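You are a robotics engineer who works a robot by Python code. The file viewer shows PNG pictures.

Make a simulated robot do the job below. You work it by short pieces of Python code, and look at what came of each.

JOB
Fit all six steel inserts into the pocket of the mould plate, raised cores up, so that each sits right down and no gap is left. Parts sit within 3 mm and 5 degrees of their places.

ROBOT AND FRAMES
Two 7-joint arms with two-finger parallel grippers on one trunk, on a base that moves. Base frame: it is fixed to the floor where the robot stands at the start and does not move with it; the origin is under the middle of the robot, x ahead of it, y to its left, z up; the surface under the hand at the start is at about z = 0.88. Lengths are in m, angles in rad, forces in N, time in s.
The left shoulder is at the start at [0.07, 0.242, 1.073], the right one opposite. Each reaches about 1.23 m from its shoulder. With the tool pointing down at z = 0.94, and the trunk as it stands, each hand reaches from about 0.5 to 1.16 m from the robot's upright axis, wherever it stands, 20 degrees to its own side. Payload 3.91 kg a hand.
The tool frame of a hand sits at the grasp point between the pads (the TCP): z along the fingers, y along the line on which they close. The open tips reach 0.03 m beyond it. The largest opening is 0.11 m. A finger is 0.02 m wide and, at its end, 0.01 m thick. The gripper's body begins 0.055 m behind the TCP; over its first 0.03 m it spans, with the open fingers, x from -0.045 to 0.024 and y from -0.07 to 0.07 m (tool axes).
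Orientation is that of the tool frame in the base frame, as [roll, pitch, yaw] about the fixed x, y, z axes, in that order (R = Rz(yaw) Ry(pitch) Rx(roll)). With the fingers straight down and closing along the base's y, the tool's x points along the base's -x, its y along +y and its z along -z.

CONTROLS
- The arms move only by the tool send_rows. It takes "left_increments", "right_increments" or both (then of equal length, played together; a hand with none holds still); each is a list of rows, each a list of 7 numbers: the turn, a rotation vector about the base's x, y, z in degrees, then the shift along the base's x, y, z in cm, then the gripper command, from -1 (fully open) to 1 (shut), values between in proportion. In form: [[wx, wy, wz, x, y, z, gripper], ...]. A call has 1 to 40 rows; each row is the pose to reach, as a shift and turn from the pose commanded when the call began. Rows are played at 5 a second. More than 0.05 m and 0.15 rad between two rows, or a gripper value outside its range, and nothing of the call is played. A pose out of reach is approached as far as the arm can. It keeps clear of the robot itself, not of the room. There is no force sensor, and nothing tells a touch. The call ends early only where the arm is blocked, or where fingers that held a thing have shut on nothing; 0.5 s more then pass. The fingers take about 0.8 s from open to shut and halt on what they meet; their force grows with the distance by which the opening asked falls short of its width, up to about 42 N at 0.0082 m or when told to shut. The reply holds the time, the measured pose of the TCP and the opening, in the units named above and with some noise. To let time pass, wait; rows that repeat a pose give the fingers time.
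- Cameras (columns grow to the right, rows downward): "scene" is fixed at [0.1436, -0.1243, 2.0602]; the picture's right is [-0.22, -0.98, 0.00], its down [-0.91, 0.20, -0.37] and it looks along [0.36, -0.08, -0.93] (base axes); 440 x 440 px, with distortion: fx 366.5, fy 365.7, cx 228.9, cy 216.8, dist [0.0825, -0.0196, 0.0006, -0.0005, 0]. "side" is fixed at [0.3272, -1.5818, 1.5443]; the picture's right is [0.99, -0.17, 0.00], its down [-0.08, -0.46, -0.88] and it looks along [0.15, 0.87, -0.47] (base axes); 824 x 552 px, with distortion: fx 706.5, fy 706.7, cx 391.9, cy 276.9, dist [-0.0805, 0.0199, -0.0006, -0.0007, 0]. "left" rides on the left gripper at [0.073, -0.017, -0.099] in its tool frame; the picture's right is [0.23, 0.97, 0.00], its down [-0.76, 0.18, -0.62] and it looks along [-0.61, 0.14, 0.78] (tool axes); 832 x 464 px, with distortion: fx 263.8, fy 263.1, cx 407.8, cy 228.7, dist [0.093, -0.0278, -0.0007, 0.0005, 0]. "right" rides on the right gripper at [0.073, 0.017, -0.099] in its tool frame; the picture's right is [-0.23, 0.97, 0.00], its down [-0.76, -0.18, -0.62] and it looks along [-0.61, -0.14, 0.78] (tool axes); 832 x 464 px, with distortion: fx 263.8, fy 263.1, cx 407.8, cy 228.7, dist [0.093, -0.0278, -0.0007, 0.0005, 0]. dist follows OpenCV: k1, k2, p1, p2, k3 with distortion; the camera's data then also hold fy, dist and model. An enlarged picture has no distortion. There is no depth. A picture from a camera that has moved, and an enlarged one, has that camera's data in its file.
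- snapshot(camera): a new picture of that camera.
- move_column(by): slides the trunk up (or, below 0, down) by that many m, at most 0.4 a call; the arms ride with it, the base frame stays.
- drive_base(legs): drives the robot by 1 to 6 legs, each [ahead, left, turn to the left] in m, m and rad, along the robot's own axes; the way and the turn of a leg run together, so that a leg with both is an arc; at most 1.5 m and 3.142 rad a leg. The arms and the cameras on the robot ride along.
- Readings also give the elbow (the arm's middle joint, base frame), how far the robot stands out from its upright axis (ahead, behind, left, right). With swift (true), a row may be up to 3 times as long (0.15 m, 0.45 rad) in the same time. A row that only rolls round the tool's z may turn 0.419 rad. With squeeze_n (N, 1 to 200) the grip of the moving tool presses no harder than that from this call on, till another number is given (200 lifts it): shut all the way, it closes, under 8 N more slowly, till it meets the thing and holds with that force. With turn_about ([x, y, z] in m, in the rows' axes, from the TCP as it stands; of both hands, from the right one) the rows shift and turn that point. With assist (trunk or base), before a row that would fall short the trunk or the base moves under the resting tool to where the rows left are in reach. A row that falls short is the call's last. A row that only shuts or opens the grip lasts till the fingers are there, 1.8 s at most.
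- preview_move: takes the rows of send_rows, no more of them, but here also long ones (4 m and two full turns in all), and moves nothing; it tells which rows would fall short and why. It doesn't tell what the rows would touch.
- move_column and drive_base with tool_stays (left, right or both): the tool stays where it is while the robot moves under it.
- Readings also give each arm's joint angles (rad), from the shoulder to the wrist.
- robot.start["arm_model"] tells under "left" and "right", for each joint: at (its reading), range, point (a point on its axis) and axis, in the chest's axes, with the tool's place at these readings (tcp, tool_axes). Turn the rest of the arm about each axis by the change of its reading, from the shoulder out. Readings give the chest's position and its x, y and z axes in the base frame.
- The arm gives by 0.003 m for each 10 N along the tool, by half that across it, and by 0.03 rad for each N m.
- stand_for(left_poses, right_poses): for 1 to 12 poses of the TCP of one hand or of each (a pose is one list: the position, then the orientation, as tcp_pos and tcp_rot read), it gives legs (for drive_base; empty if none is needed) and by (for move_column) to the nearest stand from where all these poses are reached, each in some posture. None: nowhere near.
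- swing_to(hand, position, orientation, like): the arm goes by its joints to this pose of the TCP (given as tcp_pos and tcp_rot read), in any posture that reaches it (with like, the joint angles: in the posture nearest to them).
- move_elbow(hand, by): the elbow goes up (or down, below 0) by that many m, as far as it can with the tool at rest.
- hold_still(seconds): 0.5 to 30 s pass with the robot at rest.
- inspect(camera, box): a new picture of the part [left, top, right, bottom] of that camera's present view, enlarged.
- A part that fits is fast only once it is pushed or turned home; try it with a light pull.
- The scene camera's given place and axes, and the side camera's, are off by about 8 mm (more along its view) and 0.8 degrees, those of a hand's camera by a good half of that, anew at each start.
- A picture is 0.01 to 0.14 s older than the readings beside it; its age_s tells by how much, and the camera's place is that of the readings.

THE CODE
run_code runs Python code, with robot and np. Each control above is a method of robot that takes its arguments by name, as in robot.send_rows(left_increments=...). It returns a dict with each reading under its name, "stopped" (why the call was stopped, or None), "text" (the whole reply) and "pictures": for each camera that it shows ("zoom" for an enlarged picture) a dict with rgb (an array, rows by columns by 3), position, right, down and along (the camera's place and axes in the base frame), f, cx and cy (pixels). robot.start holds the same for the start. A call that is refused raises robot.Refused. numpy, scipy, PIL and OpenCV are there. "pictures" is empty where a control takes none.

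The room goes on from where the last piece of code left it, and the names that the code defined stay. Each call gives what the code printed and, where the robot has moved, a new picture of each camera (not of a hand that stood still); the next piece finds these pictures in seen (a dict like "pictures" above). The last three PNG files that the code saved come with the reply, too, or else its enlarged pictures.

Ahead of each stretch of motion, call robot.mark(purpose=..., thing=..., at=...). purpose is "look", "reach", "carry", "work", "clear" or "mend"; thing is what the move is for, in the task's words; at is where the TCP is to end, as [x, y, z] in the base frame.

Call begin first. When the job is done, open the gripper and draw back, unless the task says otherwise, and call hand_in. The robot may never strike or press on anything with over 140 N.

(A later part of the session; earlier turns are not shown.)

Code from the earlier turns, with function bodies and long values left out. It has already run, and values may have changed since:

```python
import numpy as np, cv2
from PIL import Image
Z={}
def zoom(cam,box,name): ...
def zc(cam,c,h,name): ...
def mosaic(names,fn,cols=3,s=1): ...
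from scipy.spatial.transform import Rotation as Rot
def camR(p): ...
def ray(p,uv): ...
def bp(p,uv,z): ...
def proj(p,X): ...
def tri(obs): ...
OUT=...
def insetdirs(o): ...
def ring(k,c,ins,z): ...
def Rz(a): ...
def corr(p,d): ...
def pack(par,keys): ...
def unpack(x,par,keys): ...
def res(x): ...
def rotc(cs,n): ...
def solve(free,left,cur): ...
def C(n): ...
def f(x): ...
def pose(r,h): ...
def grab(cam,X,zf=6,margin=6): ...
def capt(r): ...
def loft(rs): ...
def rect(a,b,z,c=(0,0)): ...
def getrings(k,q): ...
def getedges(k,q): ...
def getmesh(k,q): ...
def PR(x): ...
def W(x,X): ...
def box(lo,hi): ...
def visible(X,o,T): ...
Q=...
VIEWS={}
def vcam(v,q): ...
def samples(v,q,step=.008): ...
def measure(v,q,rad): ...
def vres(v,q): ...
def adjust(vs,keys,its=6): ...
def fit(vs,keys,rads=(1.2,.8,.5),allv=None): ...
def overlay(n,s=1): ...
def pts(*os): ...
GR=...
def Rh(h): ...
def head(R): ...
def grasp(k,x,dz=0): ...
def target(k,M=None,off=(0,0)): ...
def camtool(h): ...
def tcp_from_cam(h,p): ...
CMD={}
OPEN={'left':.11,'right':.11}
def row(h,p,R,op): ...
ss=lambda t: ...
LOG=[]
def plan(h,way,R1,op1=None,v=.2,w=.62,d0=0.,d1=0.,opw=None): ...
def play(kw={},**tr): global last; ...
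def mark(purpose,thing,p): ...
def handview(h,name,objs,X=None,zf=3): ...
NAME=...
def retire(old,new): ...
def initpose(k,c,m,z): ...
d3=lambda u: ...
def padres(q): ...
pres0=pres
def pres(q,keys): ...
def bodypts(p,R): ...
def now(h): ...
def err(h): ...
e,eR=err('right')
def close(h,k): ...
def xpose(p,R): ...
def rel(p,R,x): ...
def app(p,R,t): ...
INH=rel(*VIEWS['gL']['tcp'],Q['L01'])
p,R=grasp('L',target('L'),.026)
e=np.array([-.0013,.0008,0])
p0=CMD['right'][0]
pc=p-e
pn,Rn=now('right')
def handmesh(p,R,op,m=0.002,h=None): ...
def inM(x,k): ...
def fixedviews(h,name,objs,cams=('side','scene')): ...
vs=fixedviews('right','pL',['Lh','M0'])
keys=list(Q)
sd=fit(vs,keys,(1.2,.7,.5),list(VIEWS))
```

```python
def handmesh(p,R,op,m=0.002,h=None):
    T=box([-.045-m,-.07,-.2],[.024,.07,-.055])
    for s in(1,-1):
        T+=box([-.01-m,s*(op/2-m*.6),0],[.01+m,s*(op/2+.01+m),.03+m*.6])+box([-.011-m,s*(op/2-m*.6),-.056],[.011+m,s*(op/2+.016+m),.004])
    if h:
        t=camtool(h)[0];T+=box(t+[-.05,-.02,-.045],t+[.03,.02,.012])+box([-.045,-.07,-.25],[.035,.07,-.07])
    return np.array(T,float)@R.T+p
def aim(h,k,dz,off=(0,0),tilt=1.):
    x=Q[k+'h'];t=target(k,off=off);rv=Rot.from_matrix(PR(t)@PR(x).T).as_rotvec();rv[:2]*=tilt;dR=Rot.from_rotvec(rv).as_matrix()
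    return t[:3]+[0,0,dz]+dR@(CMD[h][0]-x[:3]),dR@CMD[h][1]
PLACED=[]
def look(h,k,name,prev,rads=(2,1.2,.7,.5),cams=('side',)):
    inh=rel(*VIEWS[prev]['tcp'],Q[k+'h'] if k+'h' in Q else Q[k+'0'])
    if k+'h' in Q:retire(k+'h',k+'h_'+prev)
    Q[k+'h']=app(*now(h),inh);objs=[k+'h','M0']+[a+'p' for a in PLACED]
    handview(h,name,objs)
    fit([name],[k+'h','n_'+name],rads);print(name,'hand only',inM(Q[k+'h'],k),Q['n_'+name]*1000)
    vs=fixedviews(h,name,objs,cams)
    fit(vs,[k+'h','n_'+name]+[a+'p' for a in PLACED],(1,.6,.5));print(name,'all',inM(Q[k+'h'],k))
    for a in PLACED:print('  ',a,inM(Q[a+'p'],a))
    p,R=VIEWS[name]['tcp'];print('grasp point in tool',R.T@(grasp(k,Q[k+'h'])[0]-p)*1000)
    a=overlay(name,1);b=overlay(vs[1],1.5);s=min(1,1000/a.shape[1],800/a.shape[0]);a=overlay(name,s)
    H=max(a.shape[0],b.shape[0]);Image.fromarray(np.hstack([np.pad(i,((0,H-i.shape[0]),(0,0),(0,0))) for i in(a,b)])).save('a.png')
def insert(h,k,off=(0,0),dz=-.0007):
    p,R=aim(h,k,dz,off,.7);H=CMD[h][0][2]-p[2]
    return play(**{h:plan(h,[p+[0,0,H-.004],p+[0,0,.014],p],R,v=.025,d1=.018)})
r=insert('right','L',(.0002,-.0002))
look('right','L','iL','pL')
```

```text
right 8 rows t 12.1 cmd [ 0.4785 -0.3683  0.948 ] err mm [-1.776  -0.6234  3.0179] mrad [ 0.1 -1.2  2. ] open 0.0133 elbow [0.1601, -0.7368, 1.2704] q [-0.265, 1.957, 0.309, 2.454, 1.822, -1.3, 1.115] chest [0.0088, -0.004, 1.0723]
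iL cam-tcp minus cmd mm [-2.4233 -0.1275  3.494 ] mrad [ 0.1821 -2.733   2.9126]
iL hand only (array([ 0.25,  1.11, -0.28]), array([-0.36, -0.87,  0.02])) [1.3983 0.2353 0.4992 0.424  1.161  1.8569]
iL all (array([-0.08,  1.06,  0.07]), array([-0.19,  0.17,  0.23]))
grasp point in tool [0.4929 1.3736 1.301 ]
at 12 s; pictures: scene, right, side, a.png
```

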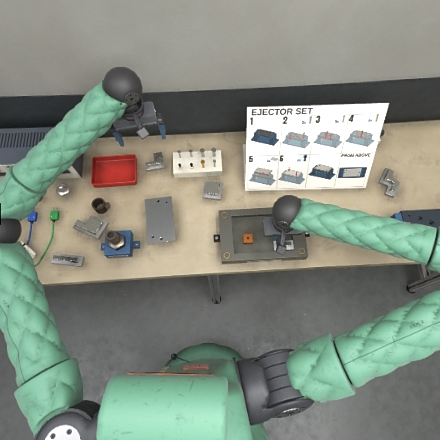

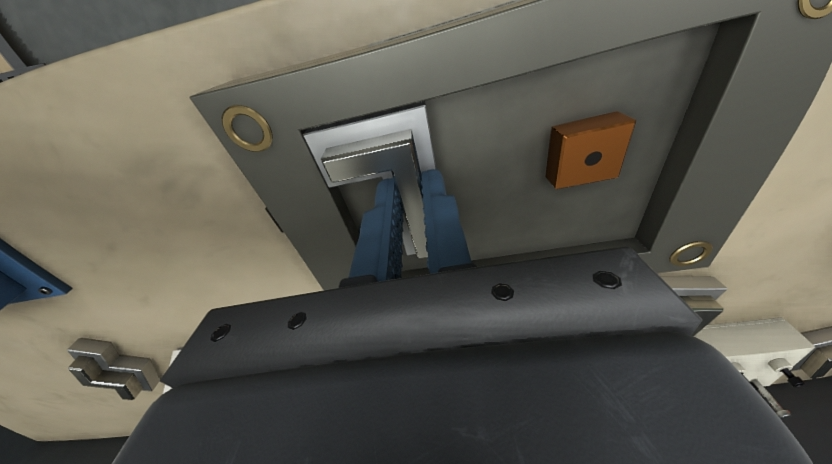

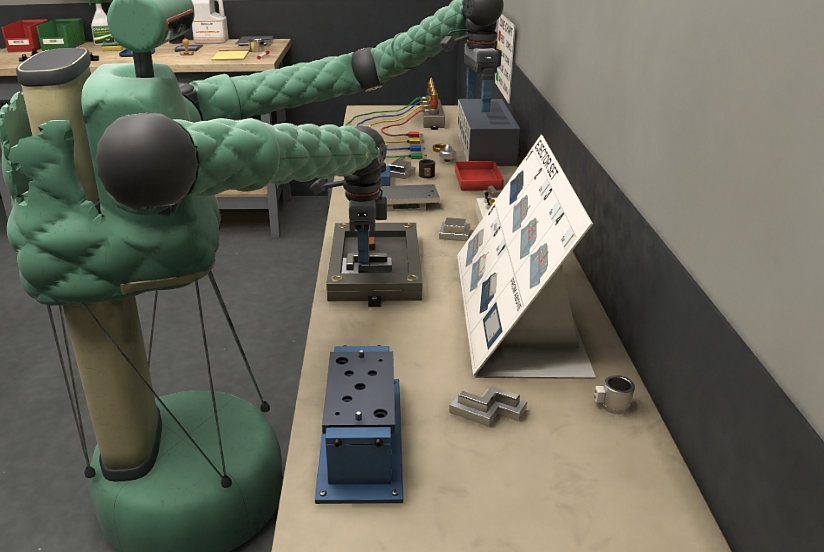

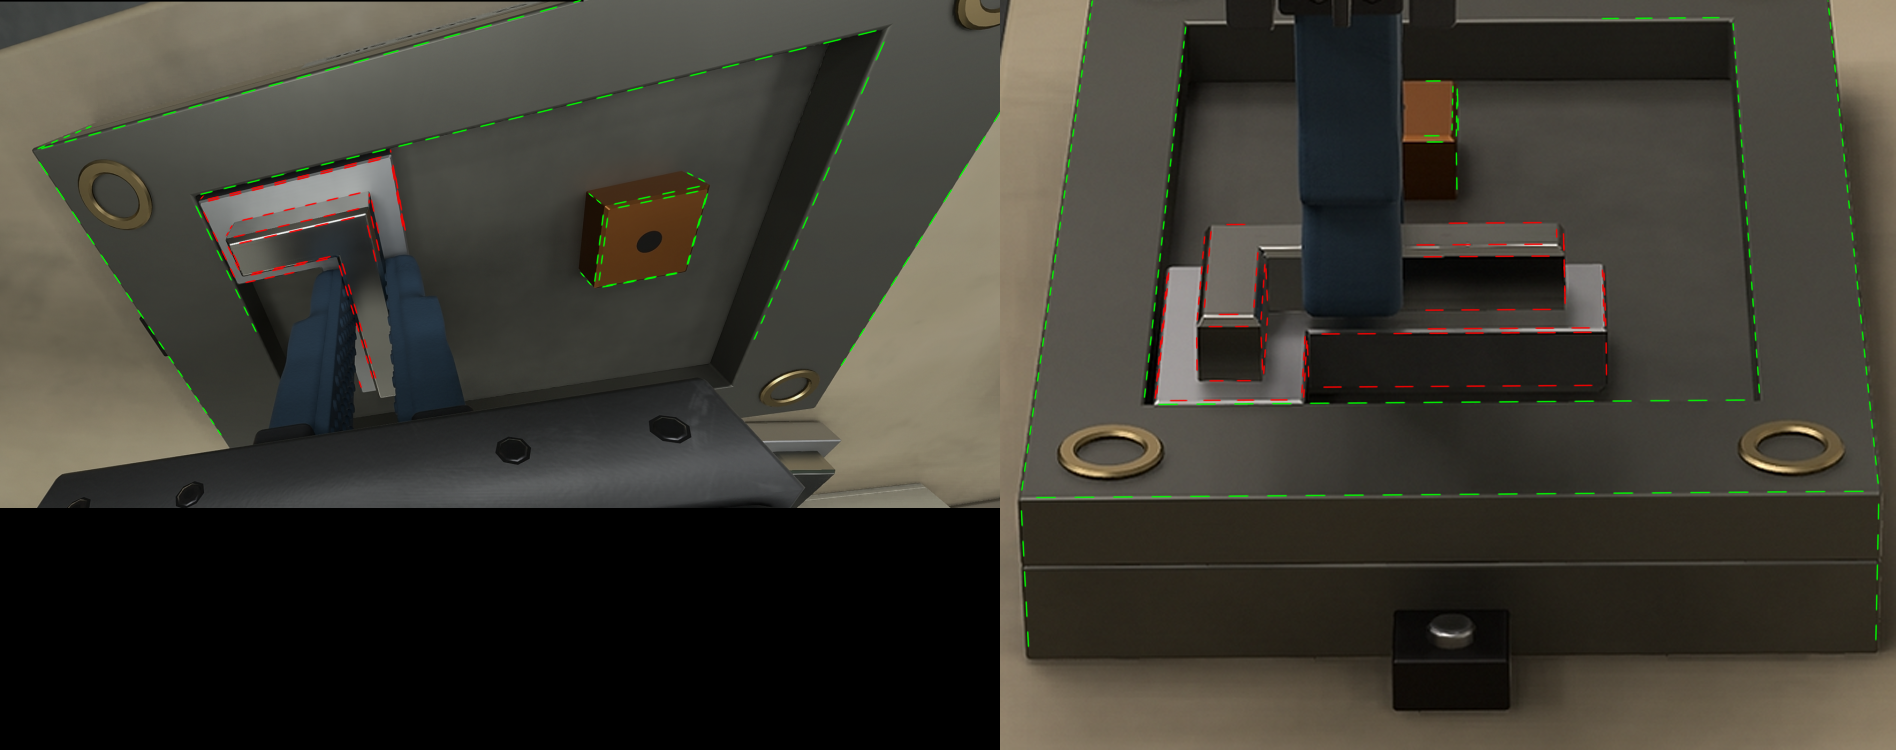

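```python
def nudge(h,du,dv,dz=0,dth=0):
    p=CMD[h][0]+PR(Q['M0'])@np.array([du,dv,dz])/1000
    return play(**{h:[(p,Rz(np.radians(dth))@CMD[h][1],OPEN[h])]})
r=nudge('right',.2,-1.7,0,-.2)
look('right','L','jL','iL')
```

```text
right 1 rows t 12.5 cmd [ 0.4768 -0.3682  0.948 ] err mm [-1.6657  0.5057  2.918 ] mrad [ 3.4 -0.7  2.5] open 0.0133 elbow [0.1589, -0.7409, 1.2728] q [-0.26, 1.957, 0.307, 2.459, 1.824, -1.302, 1.124] chest [0.0094, -0.0042, 1.0721]
jL cam-tcp minus cmd mm [-1.2345  0.358   2.4797] mrad [ 2.2036 -1.9198  1.4381]
jL hand only (array([-0.42, -0.03, -1.06]), array([-0.53, -1.59, -0.37])) [ 1.2067  0.2597 -0.5251 -0.259   0.7448  0.2892]
jL all (array([-0.36, -0.27, -0.33]), array([-0.71, -0.1 , -0.14]))
grasp point in tool [0.8788 1.3393 0.7316]
at 13 s; pictures: scene, side, a.png
```

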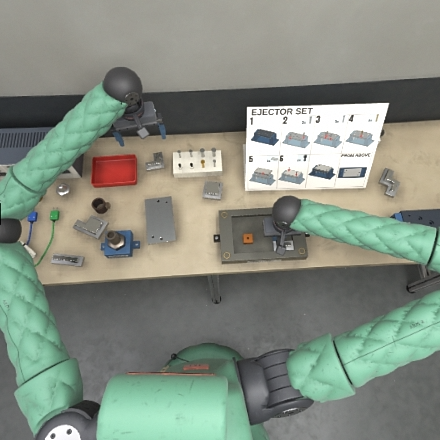

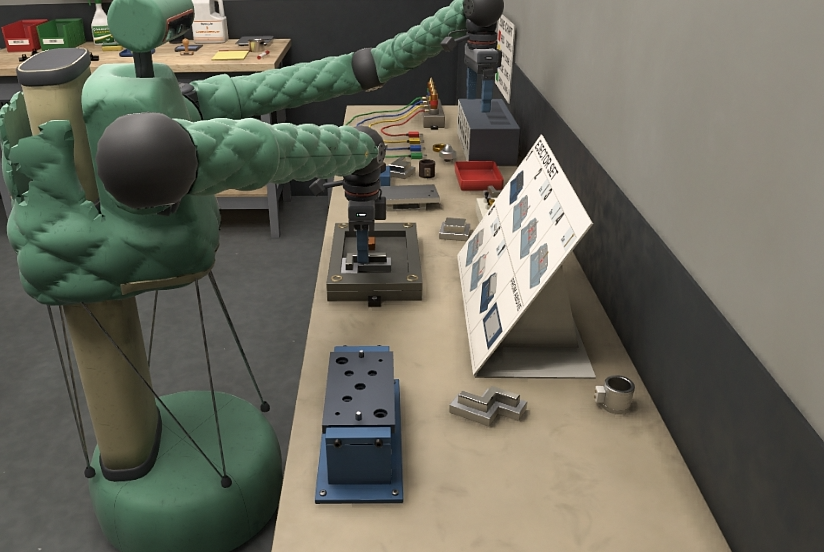

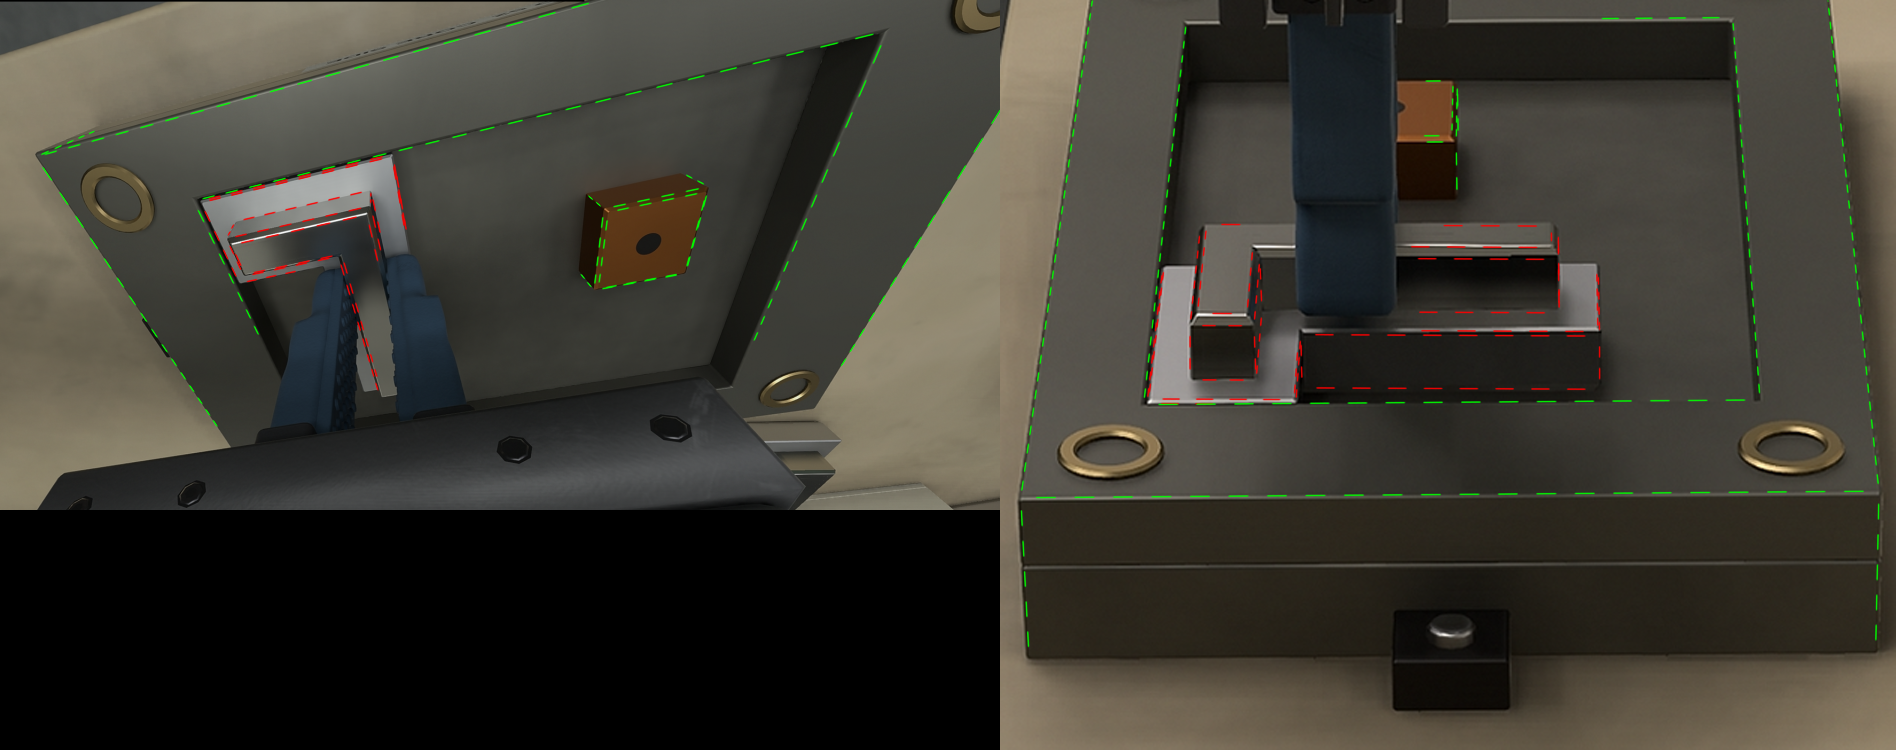

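```python
def vraw(v,q):
    c=vcam(v,q);R=camR(c);r=[np.zeros(0)]
    for o,(I,U,SS) in v['obs'].items():
        E=(W(q[o],getedges(o[0],q))-c['position'])@R;l=np.cross(E[:,0],E[:,1]);l/=np.linalg.norm(l[:,:2],axis=1)[:,None]
        r.append((l[I]*np.c_[U-[c['cx'],c['cy']],np.full(len(U),c['f'])]).sum(1)/SS)
    return np.concatenate(r)
TILT=.004
def pres(q,keys):
    r=[pres0(q,keys)]+[q[k][3:5]/TILT for k in keys if k[0] in OUT and k[1]=='h']
    return np.concatenate(r+([padres(q)] if 'pad' in keys else []))
def adjust(vs,keys,its=15):
    vs=[VIEWS[n] for n in vs];x=pack(Q,keys);own=[k for k in keys for _ in Q[k]]
    dep=[set(v['obs'])|{v['pic']['cam'],v.get('noise'),'cell','prof','mdim'} for v in vs]
    for it in range(its):
        q=unpack(x,Q,keys);r0=[vraw(v,q) for v in vs]+[pres(q,keys)];r=np.concatenate(r0)
        if it==0:
            J=np.zeros((len(r),len(x)))
            for j in range(len(x)):
                y=x.copy();y[j]+=1e-7;q=unpack(y,Q,keys)
                J[:,j]=(np.concatenate([vraw(v,q) if own[j] in d else a for v,d,a in zip(vs,dep,r0)]+[pres(q,keys)])-r)/1e-7
        w=1/(1+(r/(3 if it<3 else 1.3))**2);w[len(r)-len(r0[-1]):]=1
        Hh=(J.T*w)@J+np.eye(len(x))*100;x=x-np.linalg.solve(Hh,J.T@(w*r))
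    Q.update({k:a.copy() for k,a in unpack(x,Q,keys).items()})
    return unpack(np.sqrt(np.diag(np.linalg.inv(Hh))),Q,keys)
fit(['jL','jL_side'],['Lh','n_jL'],(1.5,1,.7,.5));print(inM(Q['Lh'],'L'))
from scipy.spatial import cKDTree
def quad(a,b,c,st=.006):
    a,b,c=map(np.array,(a,b,c));return np.array([a+(b-a)*s+(c-a)*t for s in np.linspace(0,1,int(np.linalg.norm(b-a)/st)+2) for t in np.linspace(0,1,int(np.linalg.norm(c-a)/st)+2)])
def cyl(x,y,r,z):return np.array([[x+q*np.cos(a),y+q*np.sin(a),zz] for a in np.linspace(0,6.28,24) for q in(r/2,r) for zz in np.arange(z,.88,-.006)])
def blk(a,b,c,z):return np.concatenate([quad((*a,zz),(*b,zz),(*c,zz)) for zz in np.arange(z,.88,-.01)])
cs0=corr(robot.start['pictures']['scene'],Q['scene'])
fx=bp(corr(Z['s_fix'],Q['scene']),[(225,150),(252,290),(439,138)],.968)[:,:2];fx[2]=fx[0]+(fx[2]-fx[0])*1.8;print(fx)
pl=bp(cs0,[(145,199),(171,196),(147,242)],.915)[:,:2];ty=bp(cs0,[(92,157),(135,154),(92,185)],.905)[:,:2]
cb=bp(corr(robot.start['pictures']['left'],Q['left']),[(562,180)],.88);print('box corner',cb,tri([(cs0,(72,146)),(corr(robot.start['pictures']['left'],Q['left']),(600,220))]))
OBS={k:cKDTree(v) for k,v in dict(board=quad((.600,-.722,.884),(.682,-.310,.885),(.753,-.745,1.143)),fixture=blk(*fx,.982),nozzle=np.r_[cyl(.574,.134,.016,.994),cyl(.574,.134,.03,.945),cyl(.574,.134,.05,.925)],
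 heater=cyl(.723,.182,.021,.92),pins=blk((.85,-.10),(.79,-.09),(.832,-.24),.955),rack=blk((.870,-.09),(.786,-.078),(.843,-.259),.917),plate=blk(*pl,.92),tray=blk(*ty,.905)).items()}
HP=np.concatenate([quad((-.045,-.07,z),(.024,-.07,z),(-.045,.07,z),.012) for z in(-.055,-.08,-.11)])
def clear(h,tr,k=None):
    t=camtool(h)[0];cam=np.array([t+[a,b,c] for a in(-.015,.01,.035) for b in(-.022,0,.022) for c in(-.03,.012)]);Xs=[]
    for p,R,op in tr:
        if k:op=GR[k][2]
        f=np.array([[a,s*(op/2+b),c] for a in(-.01,.01) for s in(1,-1) for b in(0,.012) for c in(.03,0,-.03)])
        X=[HP,cam,f]
        if k:
            g=grasp(k,np.zeros(6));X.append((np.concatenate(getrings(k,Q))-g[0])@g[1])
        Xs.append(np.concatenate(X)@R.T+p)
    Xs=np.array(Xs);Xs=np.concatenate([Xs,(Xs[1:]+Xs[:-1])/2]).reshape(-1,3)
    d={n:round(float(o.query(Xs,distance_upper_bound=.08)[0].min()),3) for n,o in OBS.items()};d={n:a for n,a in d.items() if a<.08};print('clearance',d);return min(d.values(),default=1)
def release(h,k,extra=.006):
    mark('clear',NAME[k],CMD[h][0]+[0,0,.03]);play(**{h:[(*CMD[h],GR[k][2]+extra)]})
    Q[k+'p']=Q[k+'h'].copy();Q[k+'p'][2:5]=[Q['M0'][2],0,0];PLACED.append(k)
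EE={'right':np.array([-.0015,.0008,.001]),'left':np.zeros(3)}
def hoverlook(h,k):
    Q[k+'0x']=Q[k+'0'].copy();handview(h,'h'+k,[k+'0x']);fit(['h'+k],[k+'0x'],(3,2,1,.6))
    print('moved by',(Q[k+'0x']-Q[k+'0'])*1000,'n obs',len(VIEWS['h'+k]['obs'][k+'0x'][0]));mosaic([overlay('h'+k,1.2)],'a.png',1)
release('right','L',.008)
p,R=grasp('S',Q['S0'],.035);p=p-EE['right'];p0=CMD['right'][0]
tr=plan('right',[p0+[0,0,.03],p0+[0,0,.08],p+[0,0,.07],p],R,.068,v=.2,d0=.025,d1=.015)
assert clear('right',tr)>.015
mark('reach',NAME['S'],grasp('S',Q['S0'])[0]);r=play(right=tr)
hoverlook('right','S')
```

```text
(array([-0.45, -0.22,  0.07]), array([-0.08,  0.01, -0.04]))
[[ 0.47   -0.742 ]
 [ 0.3787 -0.7226]
 [ 0.4308 -0.9881]]
box corner [[0.8581 0.2451 0.88  ]] (array([0.8492, 0.1994, 1.0439]), [np.float64(20.1), np.float64(20.1)])
right 1 rows t 13.4 cmd [ 0.4768 -0.3682  0.948 ] err mm [-0.9657  0.0057  1.918 ] mrad [ 5.4 -1.   2.5] open 0.0214 elbow [0.1614, -0.7382, 1.2676] q [-0.264, 1.955, 0.305, 2.459, 1.82, -1.299, 1.122] chest [0.009, -0.004, 1.0721]
clearance {'board': 0.027, 'fixture': 0.07}
right 16 rows t 17.1 cmd [ 0.6009 -0.8072  0.9619] err mm [ 0.4757 -0.2793  1.9861] mrad [-0.3  6.8 -0.8] open 0.0662 elbow [0.1062, -0.7803, 1.0419] q [0.019, 1.494, 0.23, 1.623, 1.499, -1.82, 0.737] chest [0.0093, -0.0048, 1.0716]
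hS cam-tcp minus cmd mm [-1.4994  0.3603  2.0858] mrad [-1.2847  6.2447 -0.5255]
moved by [-1.2415 -0.3692 -0.0138  0.0117 -0.0039 -2.3606] n obs 165
at 17 s; pictures: scene, right, side, a.png
```

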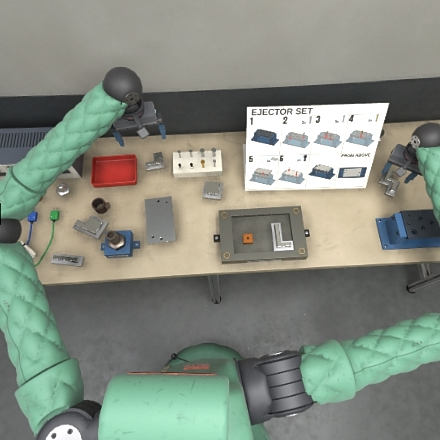

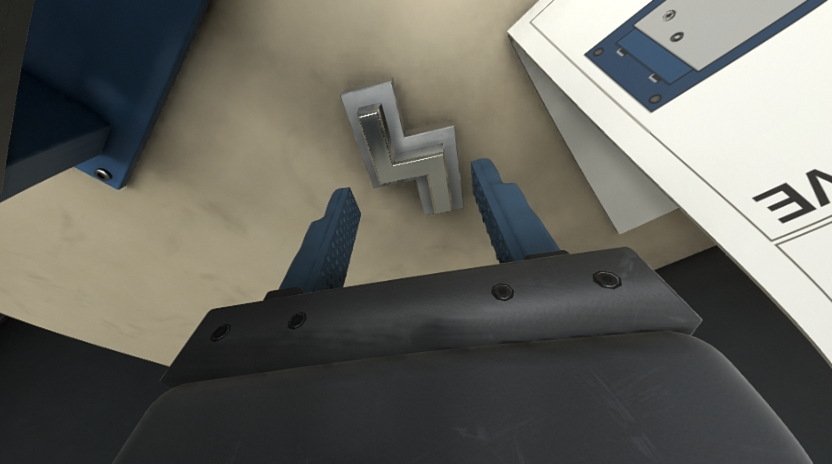

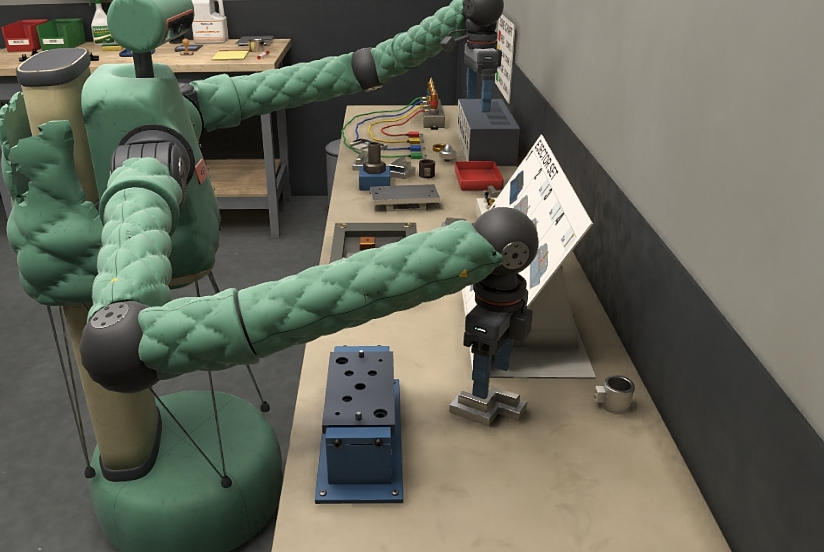

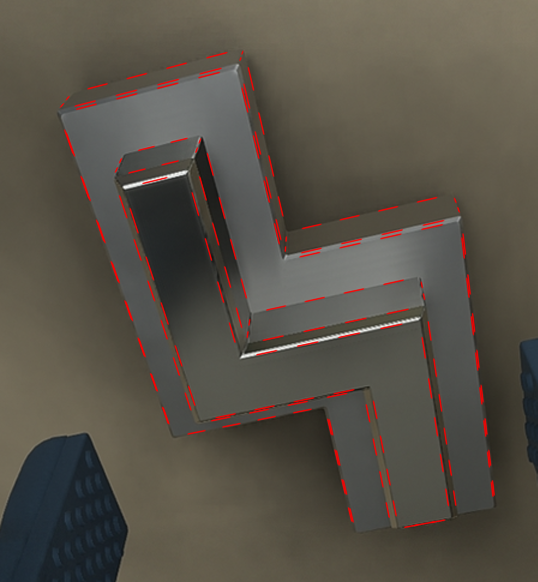

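```python
def fk(h,q,r=None):
    r=r or last;m=robot.start['arm_model'][h];R=np.eye(3);t=np.zeros(3);Pn=[]
    for i in range(7):
        pt=np.array(m['point'][i]);Pn.append(R@pt+t);Ri=Rot.from_rotvec(np.array(m['axis'][i])/np.linalg.norm(m['axis'][i])*(q[i]-m['at'][i])).as_matrix()
        t=t+R@(pt-Ri@pt);R=R@Ri
    Pn.append(R@m['tcp']+t);A=np.array(r['chest axes'])
    return np.array(Pn)@A+r['chest position'],A.T@R@np.array(m['tool_axes']).T
def armclear(h,q=None):
    Pn,_=fk(h,last[h+'_joint angles'] if q is None else q);out={}
    X=np.r_[np.linspace(Pn[2],Pn[3],20),np.linspace(Pn[3],Pn[4],8),np.linspace(Pn[4],Pn[5],20)];rad=np.r_[[.062]*20,np.linspace(.062,.052,8),np.linspace(.052,.045,20)]
    for n,o in OBS.items():
        d=(o.query(X)[0]-rad).min()
        if d<.15:out[n]=round(float(d),3)
    return out
Pn,R=fk('right',last['right_joint angles']);print(Pn,armclear('right'))
print(proj(corr(seen['side'],Q['side']),Pn))
print('fixture pin',tri([(corr(Z['s_fix'],Q['scene']),(293,208)),(corr(Z['d_L'],Q['side']),(139,335))]),tri([(corr(Z['s_fix'],Q['scene']),(292,173)),(corr(Z['d_L'],Q['side']),(253,389))]))
for r_,c in LOG:print(r_['clock'],r_['right_joint angles'],r_['right_elbow'])
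VIEWS['m1_scene']=dict(pic=grab('scene',pts('M0'),6,2),objs=['M0','Lp']);fit(['m1_scene'],['Lp'],(1.2,.8));print(inM(Q['Lp'],'L'))
mosaic([overlay('m1_scene',1.5)],'a.png',1)
```

```text
[[ 0.0702 -0.1565  1.0723]
 [ 0.0702 -0.2431  1.0721]
 [ 0.0704 -0.4049  1.0595]
 [ 0.1069 -0.7829  1.0393]
 [ 0.2634 -0.8145  1.0768]
 [ 0.5919 -0.8029  1.1616]
 [ 0.5921 -0.8032  1.1065]
 [ 0.5925 -0.8038  0.9715]] {'board': 0.116, 'fixture': 0.066}
[[150.4183 163.2241]
 [144.5836 177.82  ]
 [133.1388 216.5581]
 [121.2982 343.4272]
 [240.0114 320.7327]
 [495.454  235.8467]
 [492.8429 274.0794]
 [486.8258 359.3888]]
fixture pin (array([ 0.421 , -0.7626,  0.9781]), [np.float64(0.2), np.float64(0.2)]) (array([ 0.4457, -0.7767,  0.9692]), [np.float64(0.0), np.float64(0.0)])
3.7 [0.384, 1.887, -0.4, 2.103, 1.82, -1.422, 1.419] [0.0419, -0.7609, 1.2298]
6.1 [0.141, 1.716, -0.124, 2.128, 1.693, -1.511, 1.546] [0.0963, -0.7761, 1.1519]
6.6 [0.143, 1.716, -0.126, 2.126, 1.695, -1.513, 1.545] [0.0963, -0.7761, 1.1519]
10.2 [-0.211, 1.95, 0.328, 2.452, 1.874, -1.347, 1.112] [0.1496, -0.7415, 1.2721]
12.1 [-0.265, 1.957, 0.309, 2.454, 1.822, -1.3, 1.115] [0.1601, -0.7368, 1.2704]
12.5 [-0.26, 1.957, 0.307, 2.459, 1.824, -1.302, 1.124] [0.1589, -0.7409, 1.2728]
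13.4 [-0.264, 1.955, 0.305, 2.459, 1.82, -1.299, 1.122] [0.1614, -0.7382, 1.2676]
17.1 [0.019, 1.494, 0.23, 1.623, 1.499, -1.82, 0.737] [0.1062, -0.7803, 1.0419]
(array([-0.53, -0.15,  0.  ]), array([-0.  , -0.  ,  0.09]))
at 17 s; pictures: a.png
```

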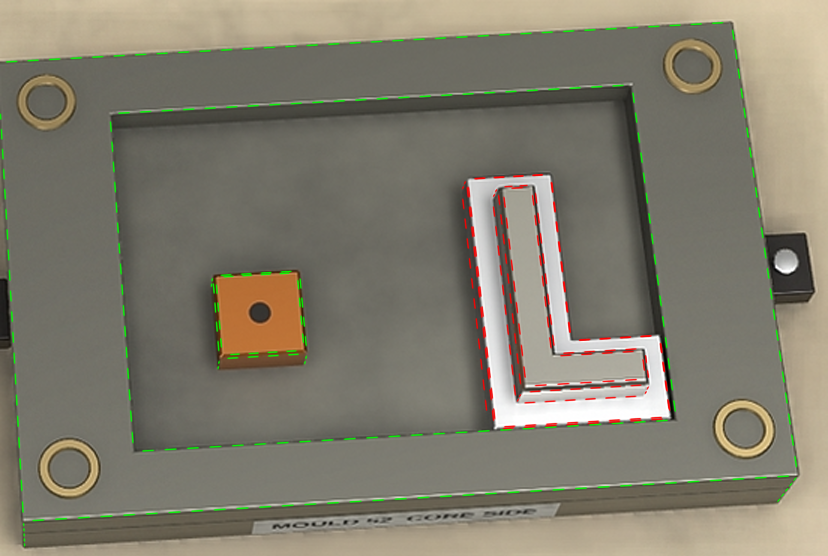

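```python
def pick(h,k,dz=0.):
    pn,Rn=VIEWS['h'+k]['tcp'];p,R=grasp(k,Q[k+'0x'],dz);pc=CMD[h][0]+p-pn
    zt=(pn[2]+last[h+'_tcp_pos'][2])/2;pc[2]=CMD[h][0][2]+p[2]-zt
    rv=Rot.from_matrix(R@Rn.T).as_rotvec();rv[:2]*=.6;Rc=Rot.from_rotvec(rv).as_matrix()@CMD[h][1]
    tr=plan(h,[pc+[0,0,.022],pc],Rc,GR[k][2]+.016,v=.07,d1=.012);assert clear(h,tr)>.008
    r=play(**{h:tr});assert not r['stopped'];print('arm',armclear(h))
    Q[k+'0y']=Q[k+'0x'].copy();handview(h,'g'+k,[k+'0y']);fit(['g'+k],[k+'0y'],(3,2,1,.6))
    p,R=grasp(k,Q[k+'0y']);pn,Rn=VIEWS['g'+k]['tcp'];d=Rn.T@(p-pn)*1000;n=len(VIEWS['g'+k]['obs'][k+'0y'][0]);print('grasp point in tool mm',d,head(R)-head(Rn),n)
    mosaic([overlay('g'+k,1.2)],'a.png',1)
    assert np.abs(d).max()<2.5 and n>40
    Q[k+'h']=Q[k+'0y'].copy();close(h,k)
pick('right','S')
```

```text
clearance {'board': 0.025, 'fixture': 0.053}
right 5 rows t 19.2 cmd [ 0.5997 -0.8071  0.9259] err mm [-2.1815  1.1499  1.9359] mrad [-0.1  0.5 -1. ] open 0.0613 elbow [0.1026, -0.7811, 1.0076] q [-0.054, 1.431, 0.3, 1.646, 1.44, -1.813, 0.738] chest [0.0091, -0.0046, 1.0711]
arm {'board': 0.103, 'fixture': 0.033}
gS cam-tcp minus cmd mm [-2.7334  0.9487  2.2531] mrad [-2.3764 -1.1495 -3.3383]
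grasp point in tool mm [-2.756  -0.2976  0.225 ] 0.17282001643002332 139
Traceback (most recent call last):
  File "code21", line 13, in <module>
    pick('right','S')
    ~~~~^^^^^^^^^^^^^
  File "code21", line 11, in pick
    assert np.abs(d).max()<2.5 and n>40
           ^^^^^^^^^^^^^^^^^^^^^^^^^^^^
AssertionError
at 19 s; pictures: scene, right, side, a.png
```

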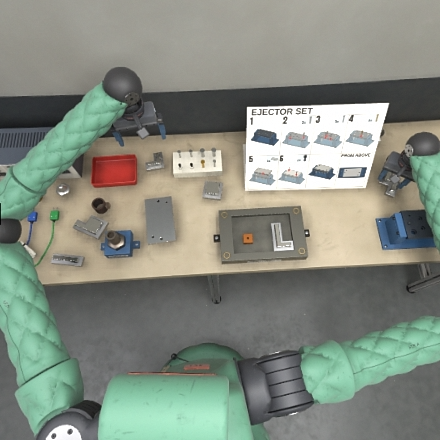

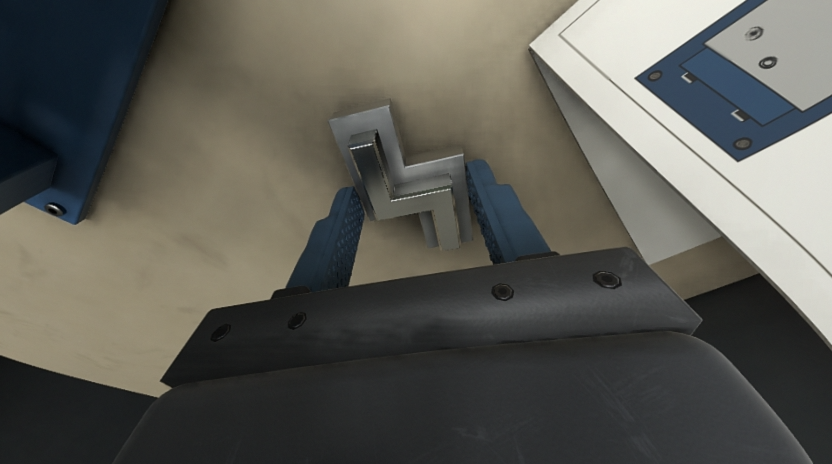

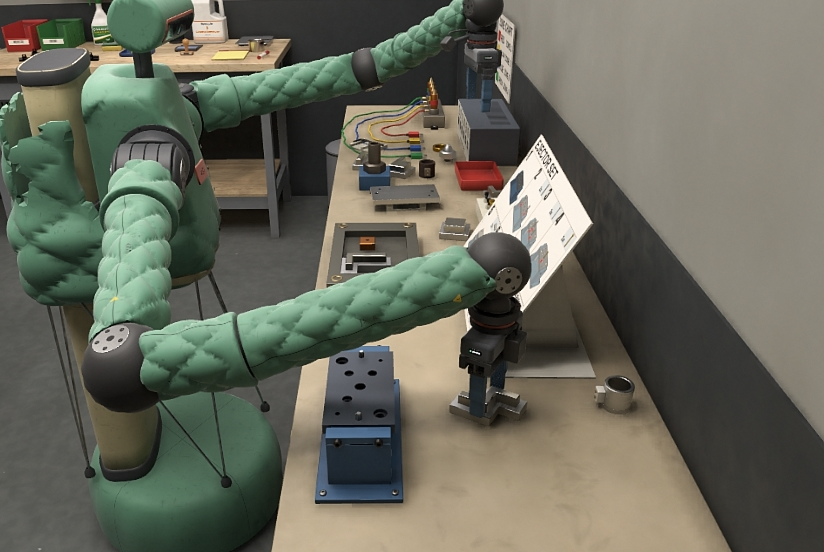

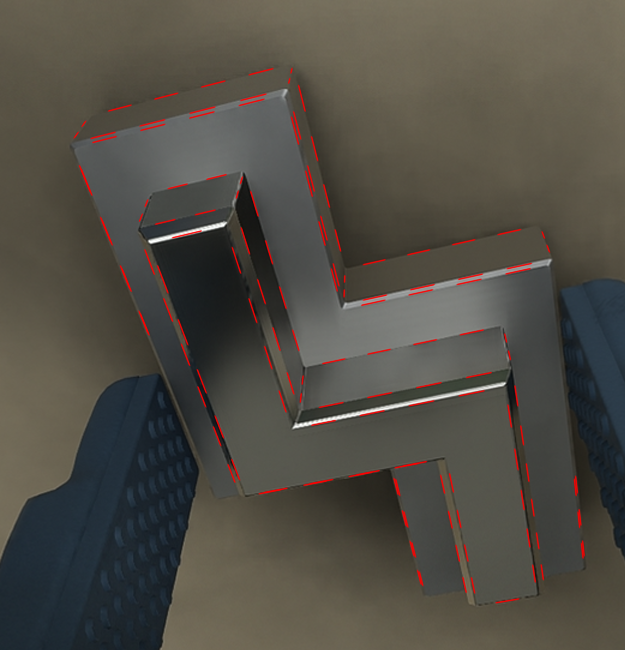

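```python
def carry(h,k,via=None,hz=.026,lift=.085,e=None,v=.18,Rfun=None):
    inh=rel(*VIEWS['g'+k]['tcp'],Q[k+'h']);t=target(k);R=grasp(k,t)[1];p=t[:3]-R@inh[0]
    mark('carry',NAME[k],p)
    pc=p+[0,0,hz]-(EE[h] if e is None else e);p0=CMD[h][0]
    tr=plan(h,[p0+[0,0,.04]]+(via or[p0+[0,0,lift]])+[pc+[0,0,.045],pc+[0,0,.02],pc],R,v=v,d0=.025,d1=.025)
    return tr
Q['Sh']=Q['S0y'].copy();p0=CMD['right'][0]
EE['right']=np.array([-.0022,.0008,.002])
tr=carry('right','S',[p0+[-.02,0,.085],np.array([.535,-.72,1.025])])
assert clear('right',tr,'S')>.015
mark('reach',NAME['S'],p0);close('right','S')
tr=carry('right','S',[p0+[-.02,0,.085],np.array([.535,-.72,1.025])])
r=play(right=tr)
look('right','S','pS','gS',(3,2,1.2,.7,.5))
```

```text
clearance {'board': 0.028, 'fixture': 0.027}
right 1 rows t 20.1 cmd [ 0.5997 -0.8071  0.9259] err mm [-2.1815  0.8499  1.9359] mrad [-0.2  2.   0. ] open 0.0456 elbow [0.1026, -0.7811, 1.0076] q [-0.052, 1.433, 0.298, 1.644, 1.442, -1.813, 0.735] chest [0.0092, -0.0045, 1.0711]
right 19 rows t 25.0 cmd [ 0.538  -0.3423  0.9743] err mm [-1.0671  0.0067  1.3951] mrad [2.5 3.2 3.7] open 0.0456 elbow [0.2181, -0.7151, 1.2966] q [-0.469, 2.049, 0.543, 2.337, 1.892, -1.295, 2.683] chest [0.0098, -0.0043, 1.0736]
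pS cam-tcp minus cmd mm [-2.0396  0.0587  2.9757] mrad [1.8582 3.8625 4.6263]
pS hand only (array([-0.94,  1.28, 26.86]), array([-0.01,  0.05,  0.63])) [ 0.4238 -1.1423 -0.5349  0.0931  0.1332  0.8748]
pS all (array([-0.83,  1.28, 26.58]), array([-0.16,  0.12,  0.64]))
   L (array([-0.49, -0.56,  0.08]), array([-0.  , -0.  ,  0.01]))
grasp point in tool [-1.1365  0.7313  0.617 ]
at 25 s; pictures: scene, right, side, a.png
```

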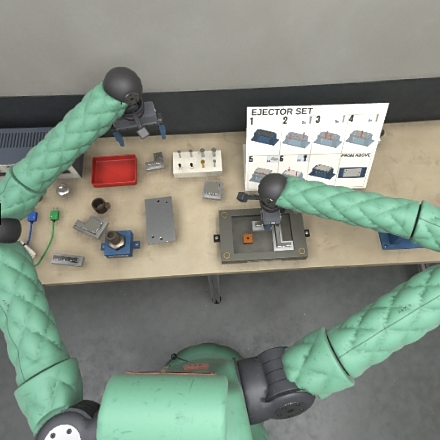

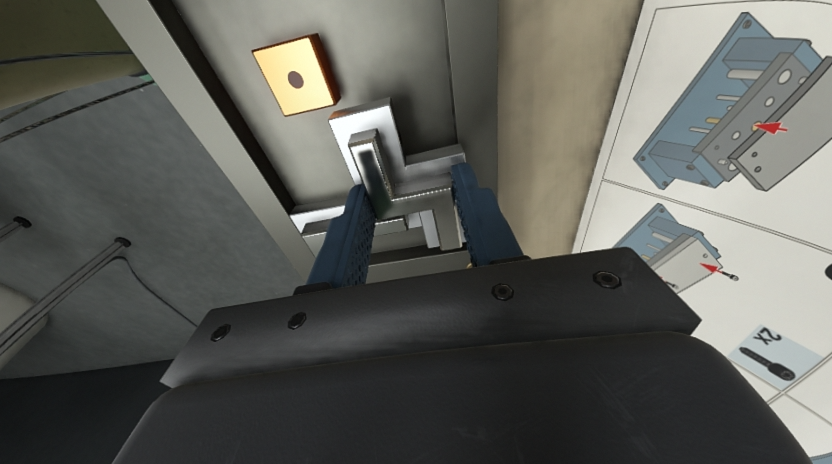

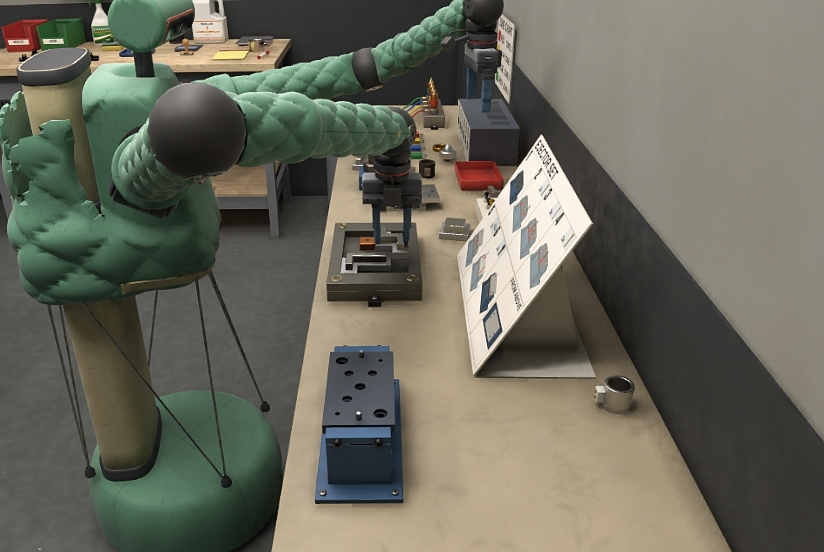

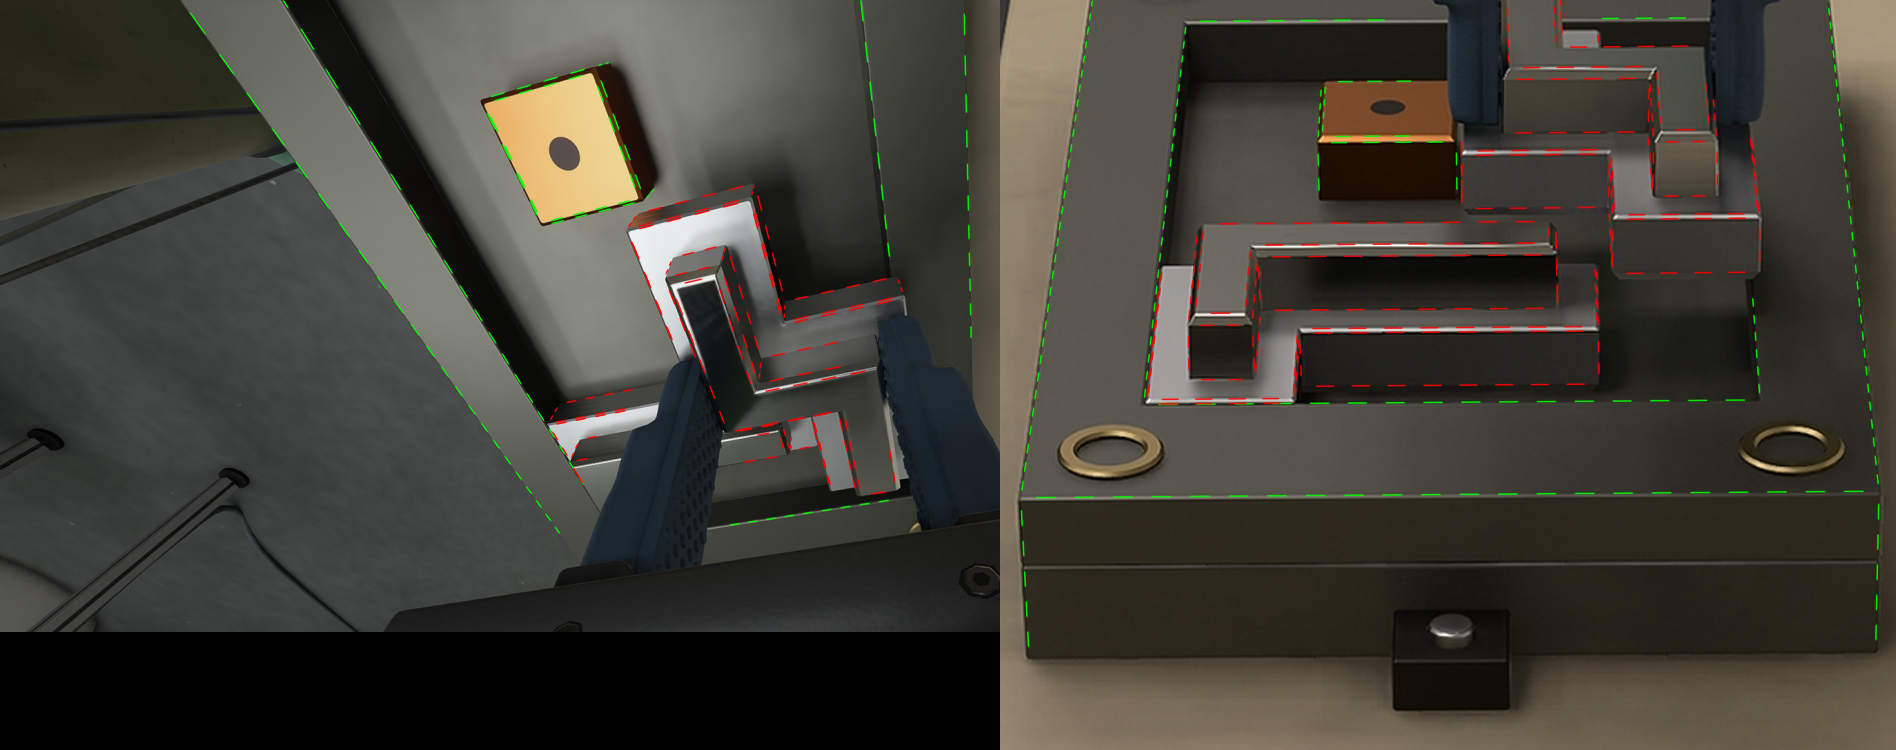

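```python
r=insert('right','S',(-.0002,.0001))
look('right','S','iS','pS')
```

```text
right 8 rows t 26.9 cmd [ 0.5367 -0.3427  0.947 ] err mm [-1.7644  2.4088  4.0736] mrad [3.7 0.8 1.9] open 0.0456 elbow [0.2285, -0.7119, 1.2925] q [-0.504, 2.053, 0.515, 2.349, 1.843, -1.248, 2.712] chest [0.0092, -0.0029, 1.0732]
iS cam-tcp minus cmd mm [-1.0727  1.7365  2.7078] mrad [5.0591 0.2944 0.5732]
iS hand only (array([-1.55,  0.43,  0.23]), array([ 0.05,  0.02, -0.3 ])) [ 0.3129 -0.1932 -0.7278 -0.9189 -0.7167 -0.5948]
iS all (array([-1.54,  0.44,  0.  ]), array([ 0.05,  0.01, -0.28]))
   L (array([-0.67, -0.55, -0.  ]), array([-0.  , -0.  , -0.01]))
grasp point in tool [-1.5613  0.3264 -0.355 ]
at 27 s; pictures: scene, right, side, a.png
```

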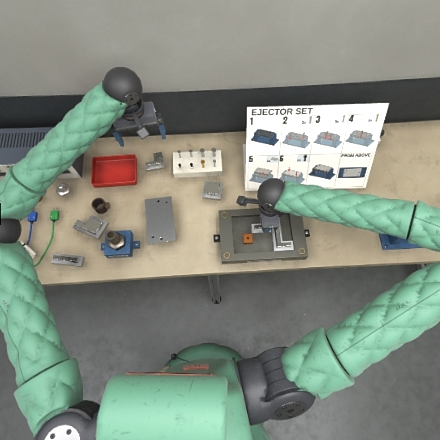

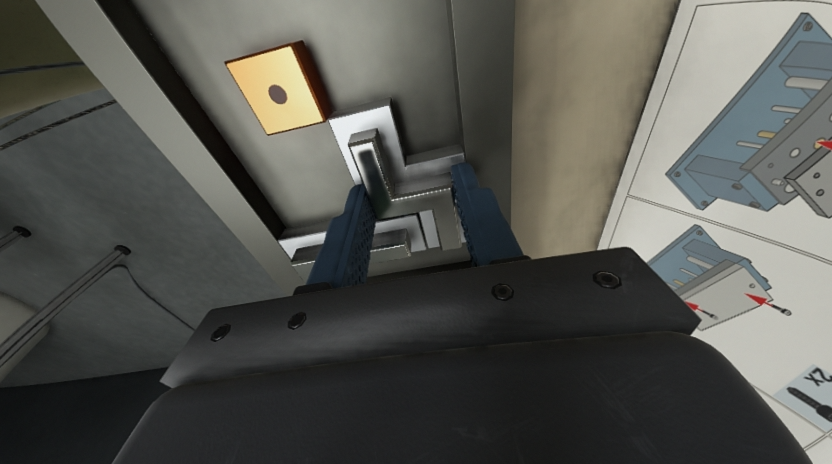

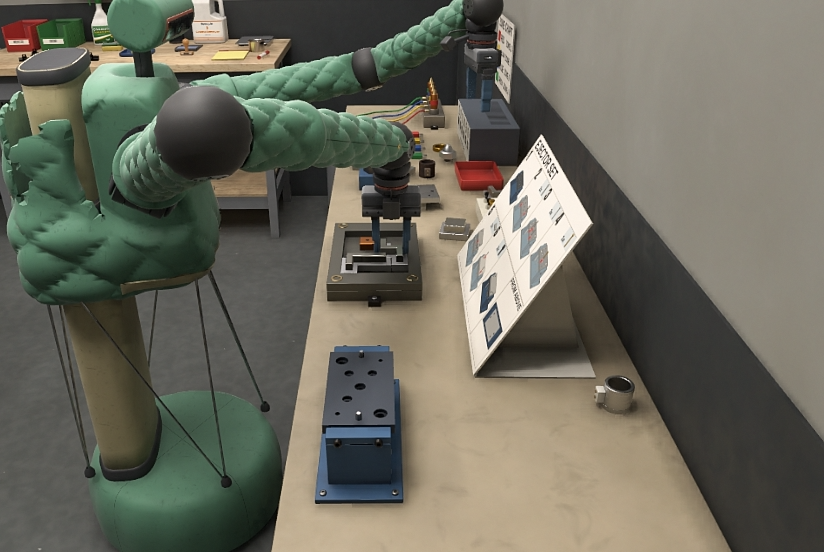

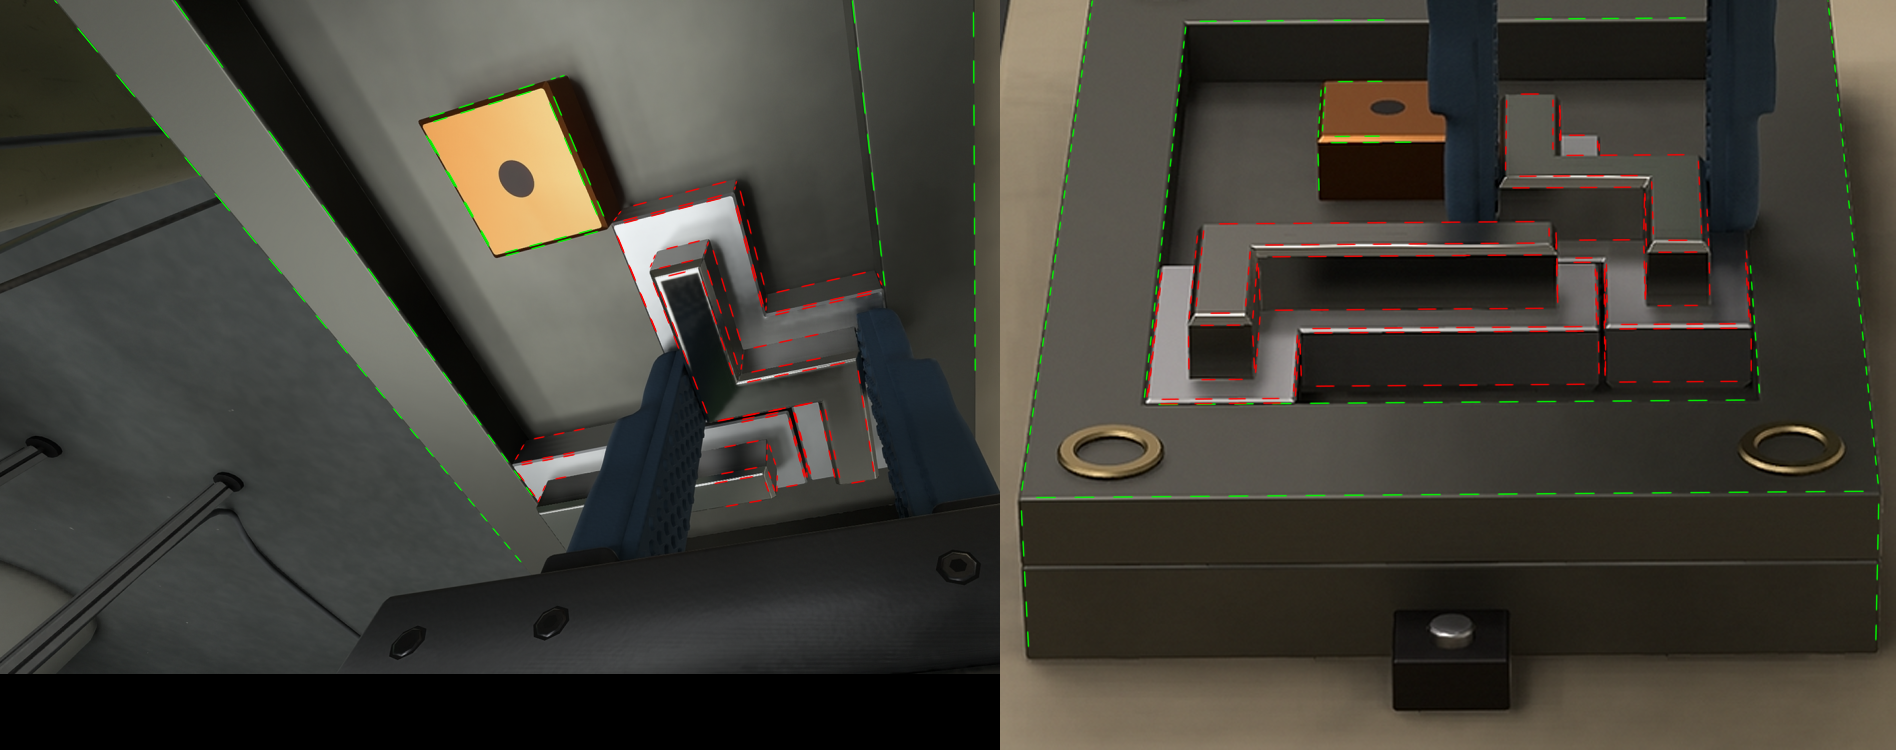

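```python
r=nudge('right',2.8,0,0,.25)
look('right','S','jS','iS')
```

```text
right 1 rows t 27.4 cmd [ 0.5362 -0.3455  0.947 ] err mm [-0.6224  2.3737  2.9736] mrad [ 0.9  2.4 -2.5] open 0.0456 elbow [0.2254, -0.7159, 1.2927] q [-0.499, 2.049, 0.511, 2.349, 1.843, -1.253, 2.709] chest [0.0102, -0.0025, 1.0739]
jS cam-tcp minus cmd mm [-0.7249  2.3171  3.8728] mrad [ 0.6286  2.3539 -2.2141]
jS hand only (array([-0.04,  0.36, -0.09]), array([ 0.1 ,  0.02, -0.17])) [-0.0469 -1.3262 -0.241   0.6283 -1.1512 -1.3235]
jS all (array([-0.06,  0.42,  0.01]), array([ 0.05, -0.05, -0.18]))
   L (array([-0.63, -0.57,  0.02]), array([-0., -0.,  0.]))
grasp point in tool [-0.8401  0.0432  0.8116]
at 27 s; pictures: scene, side, a.png
```

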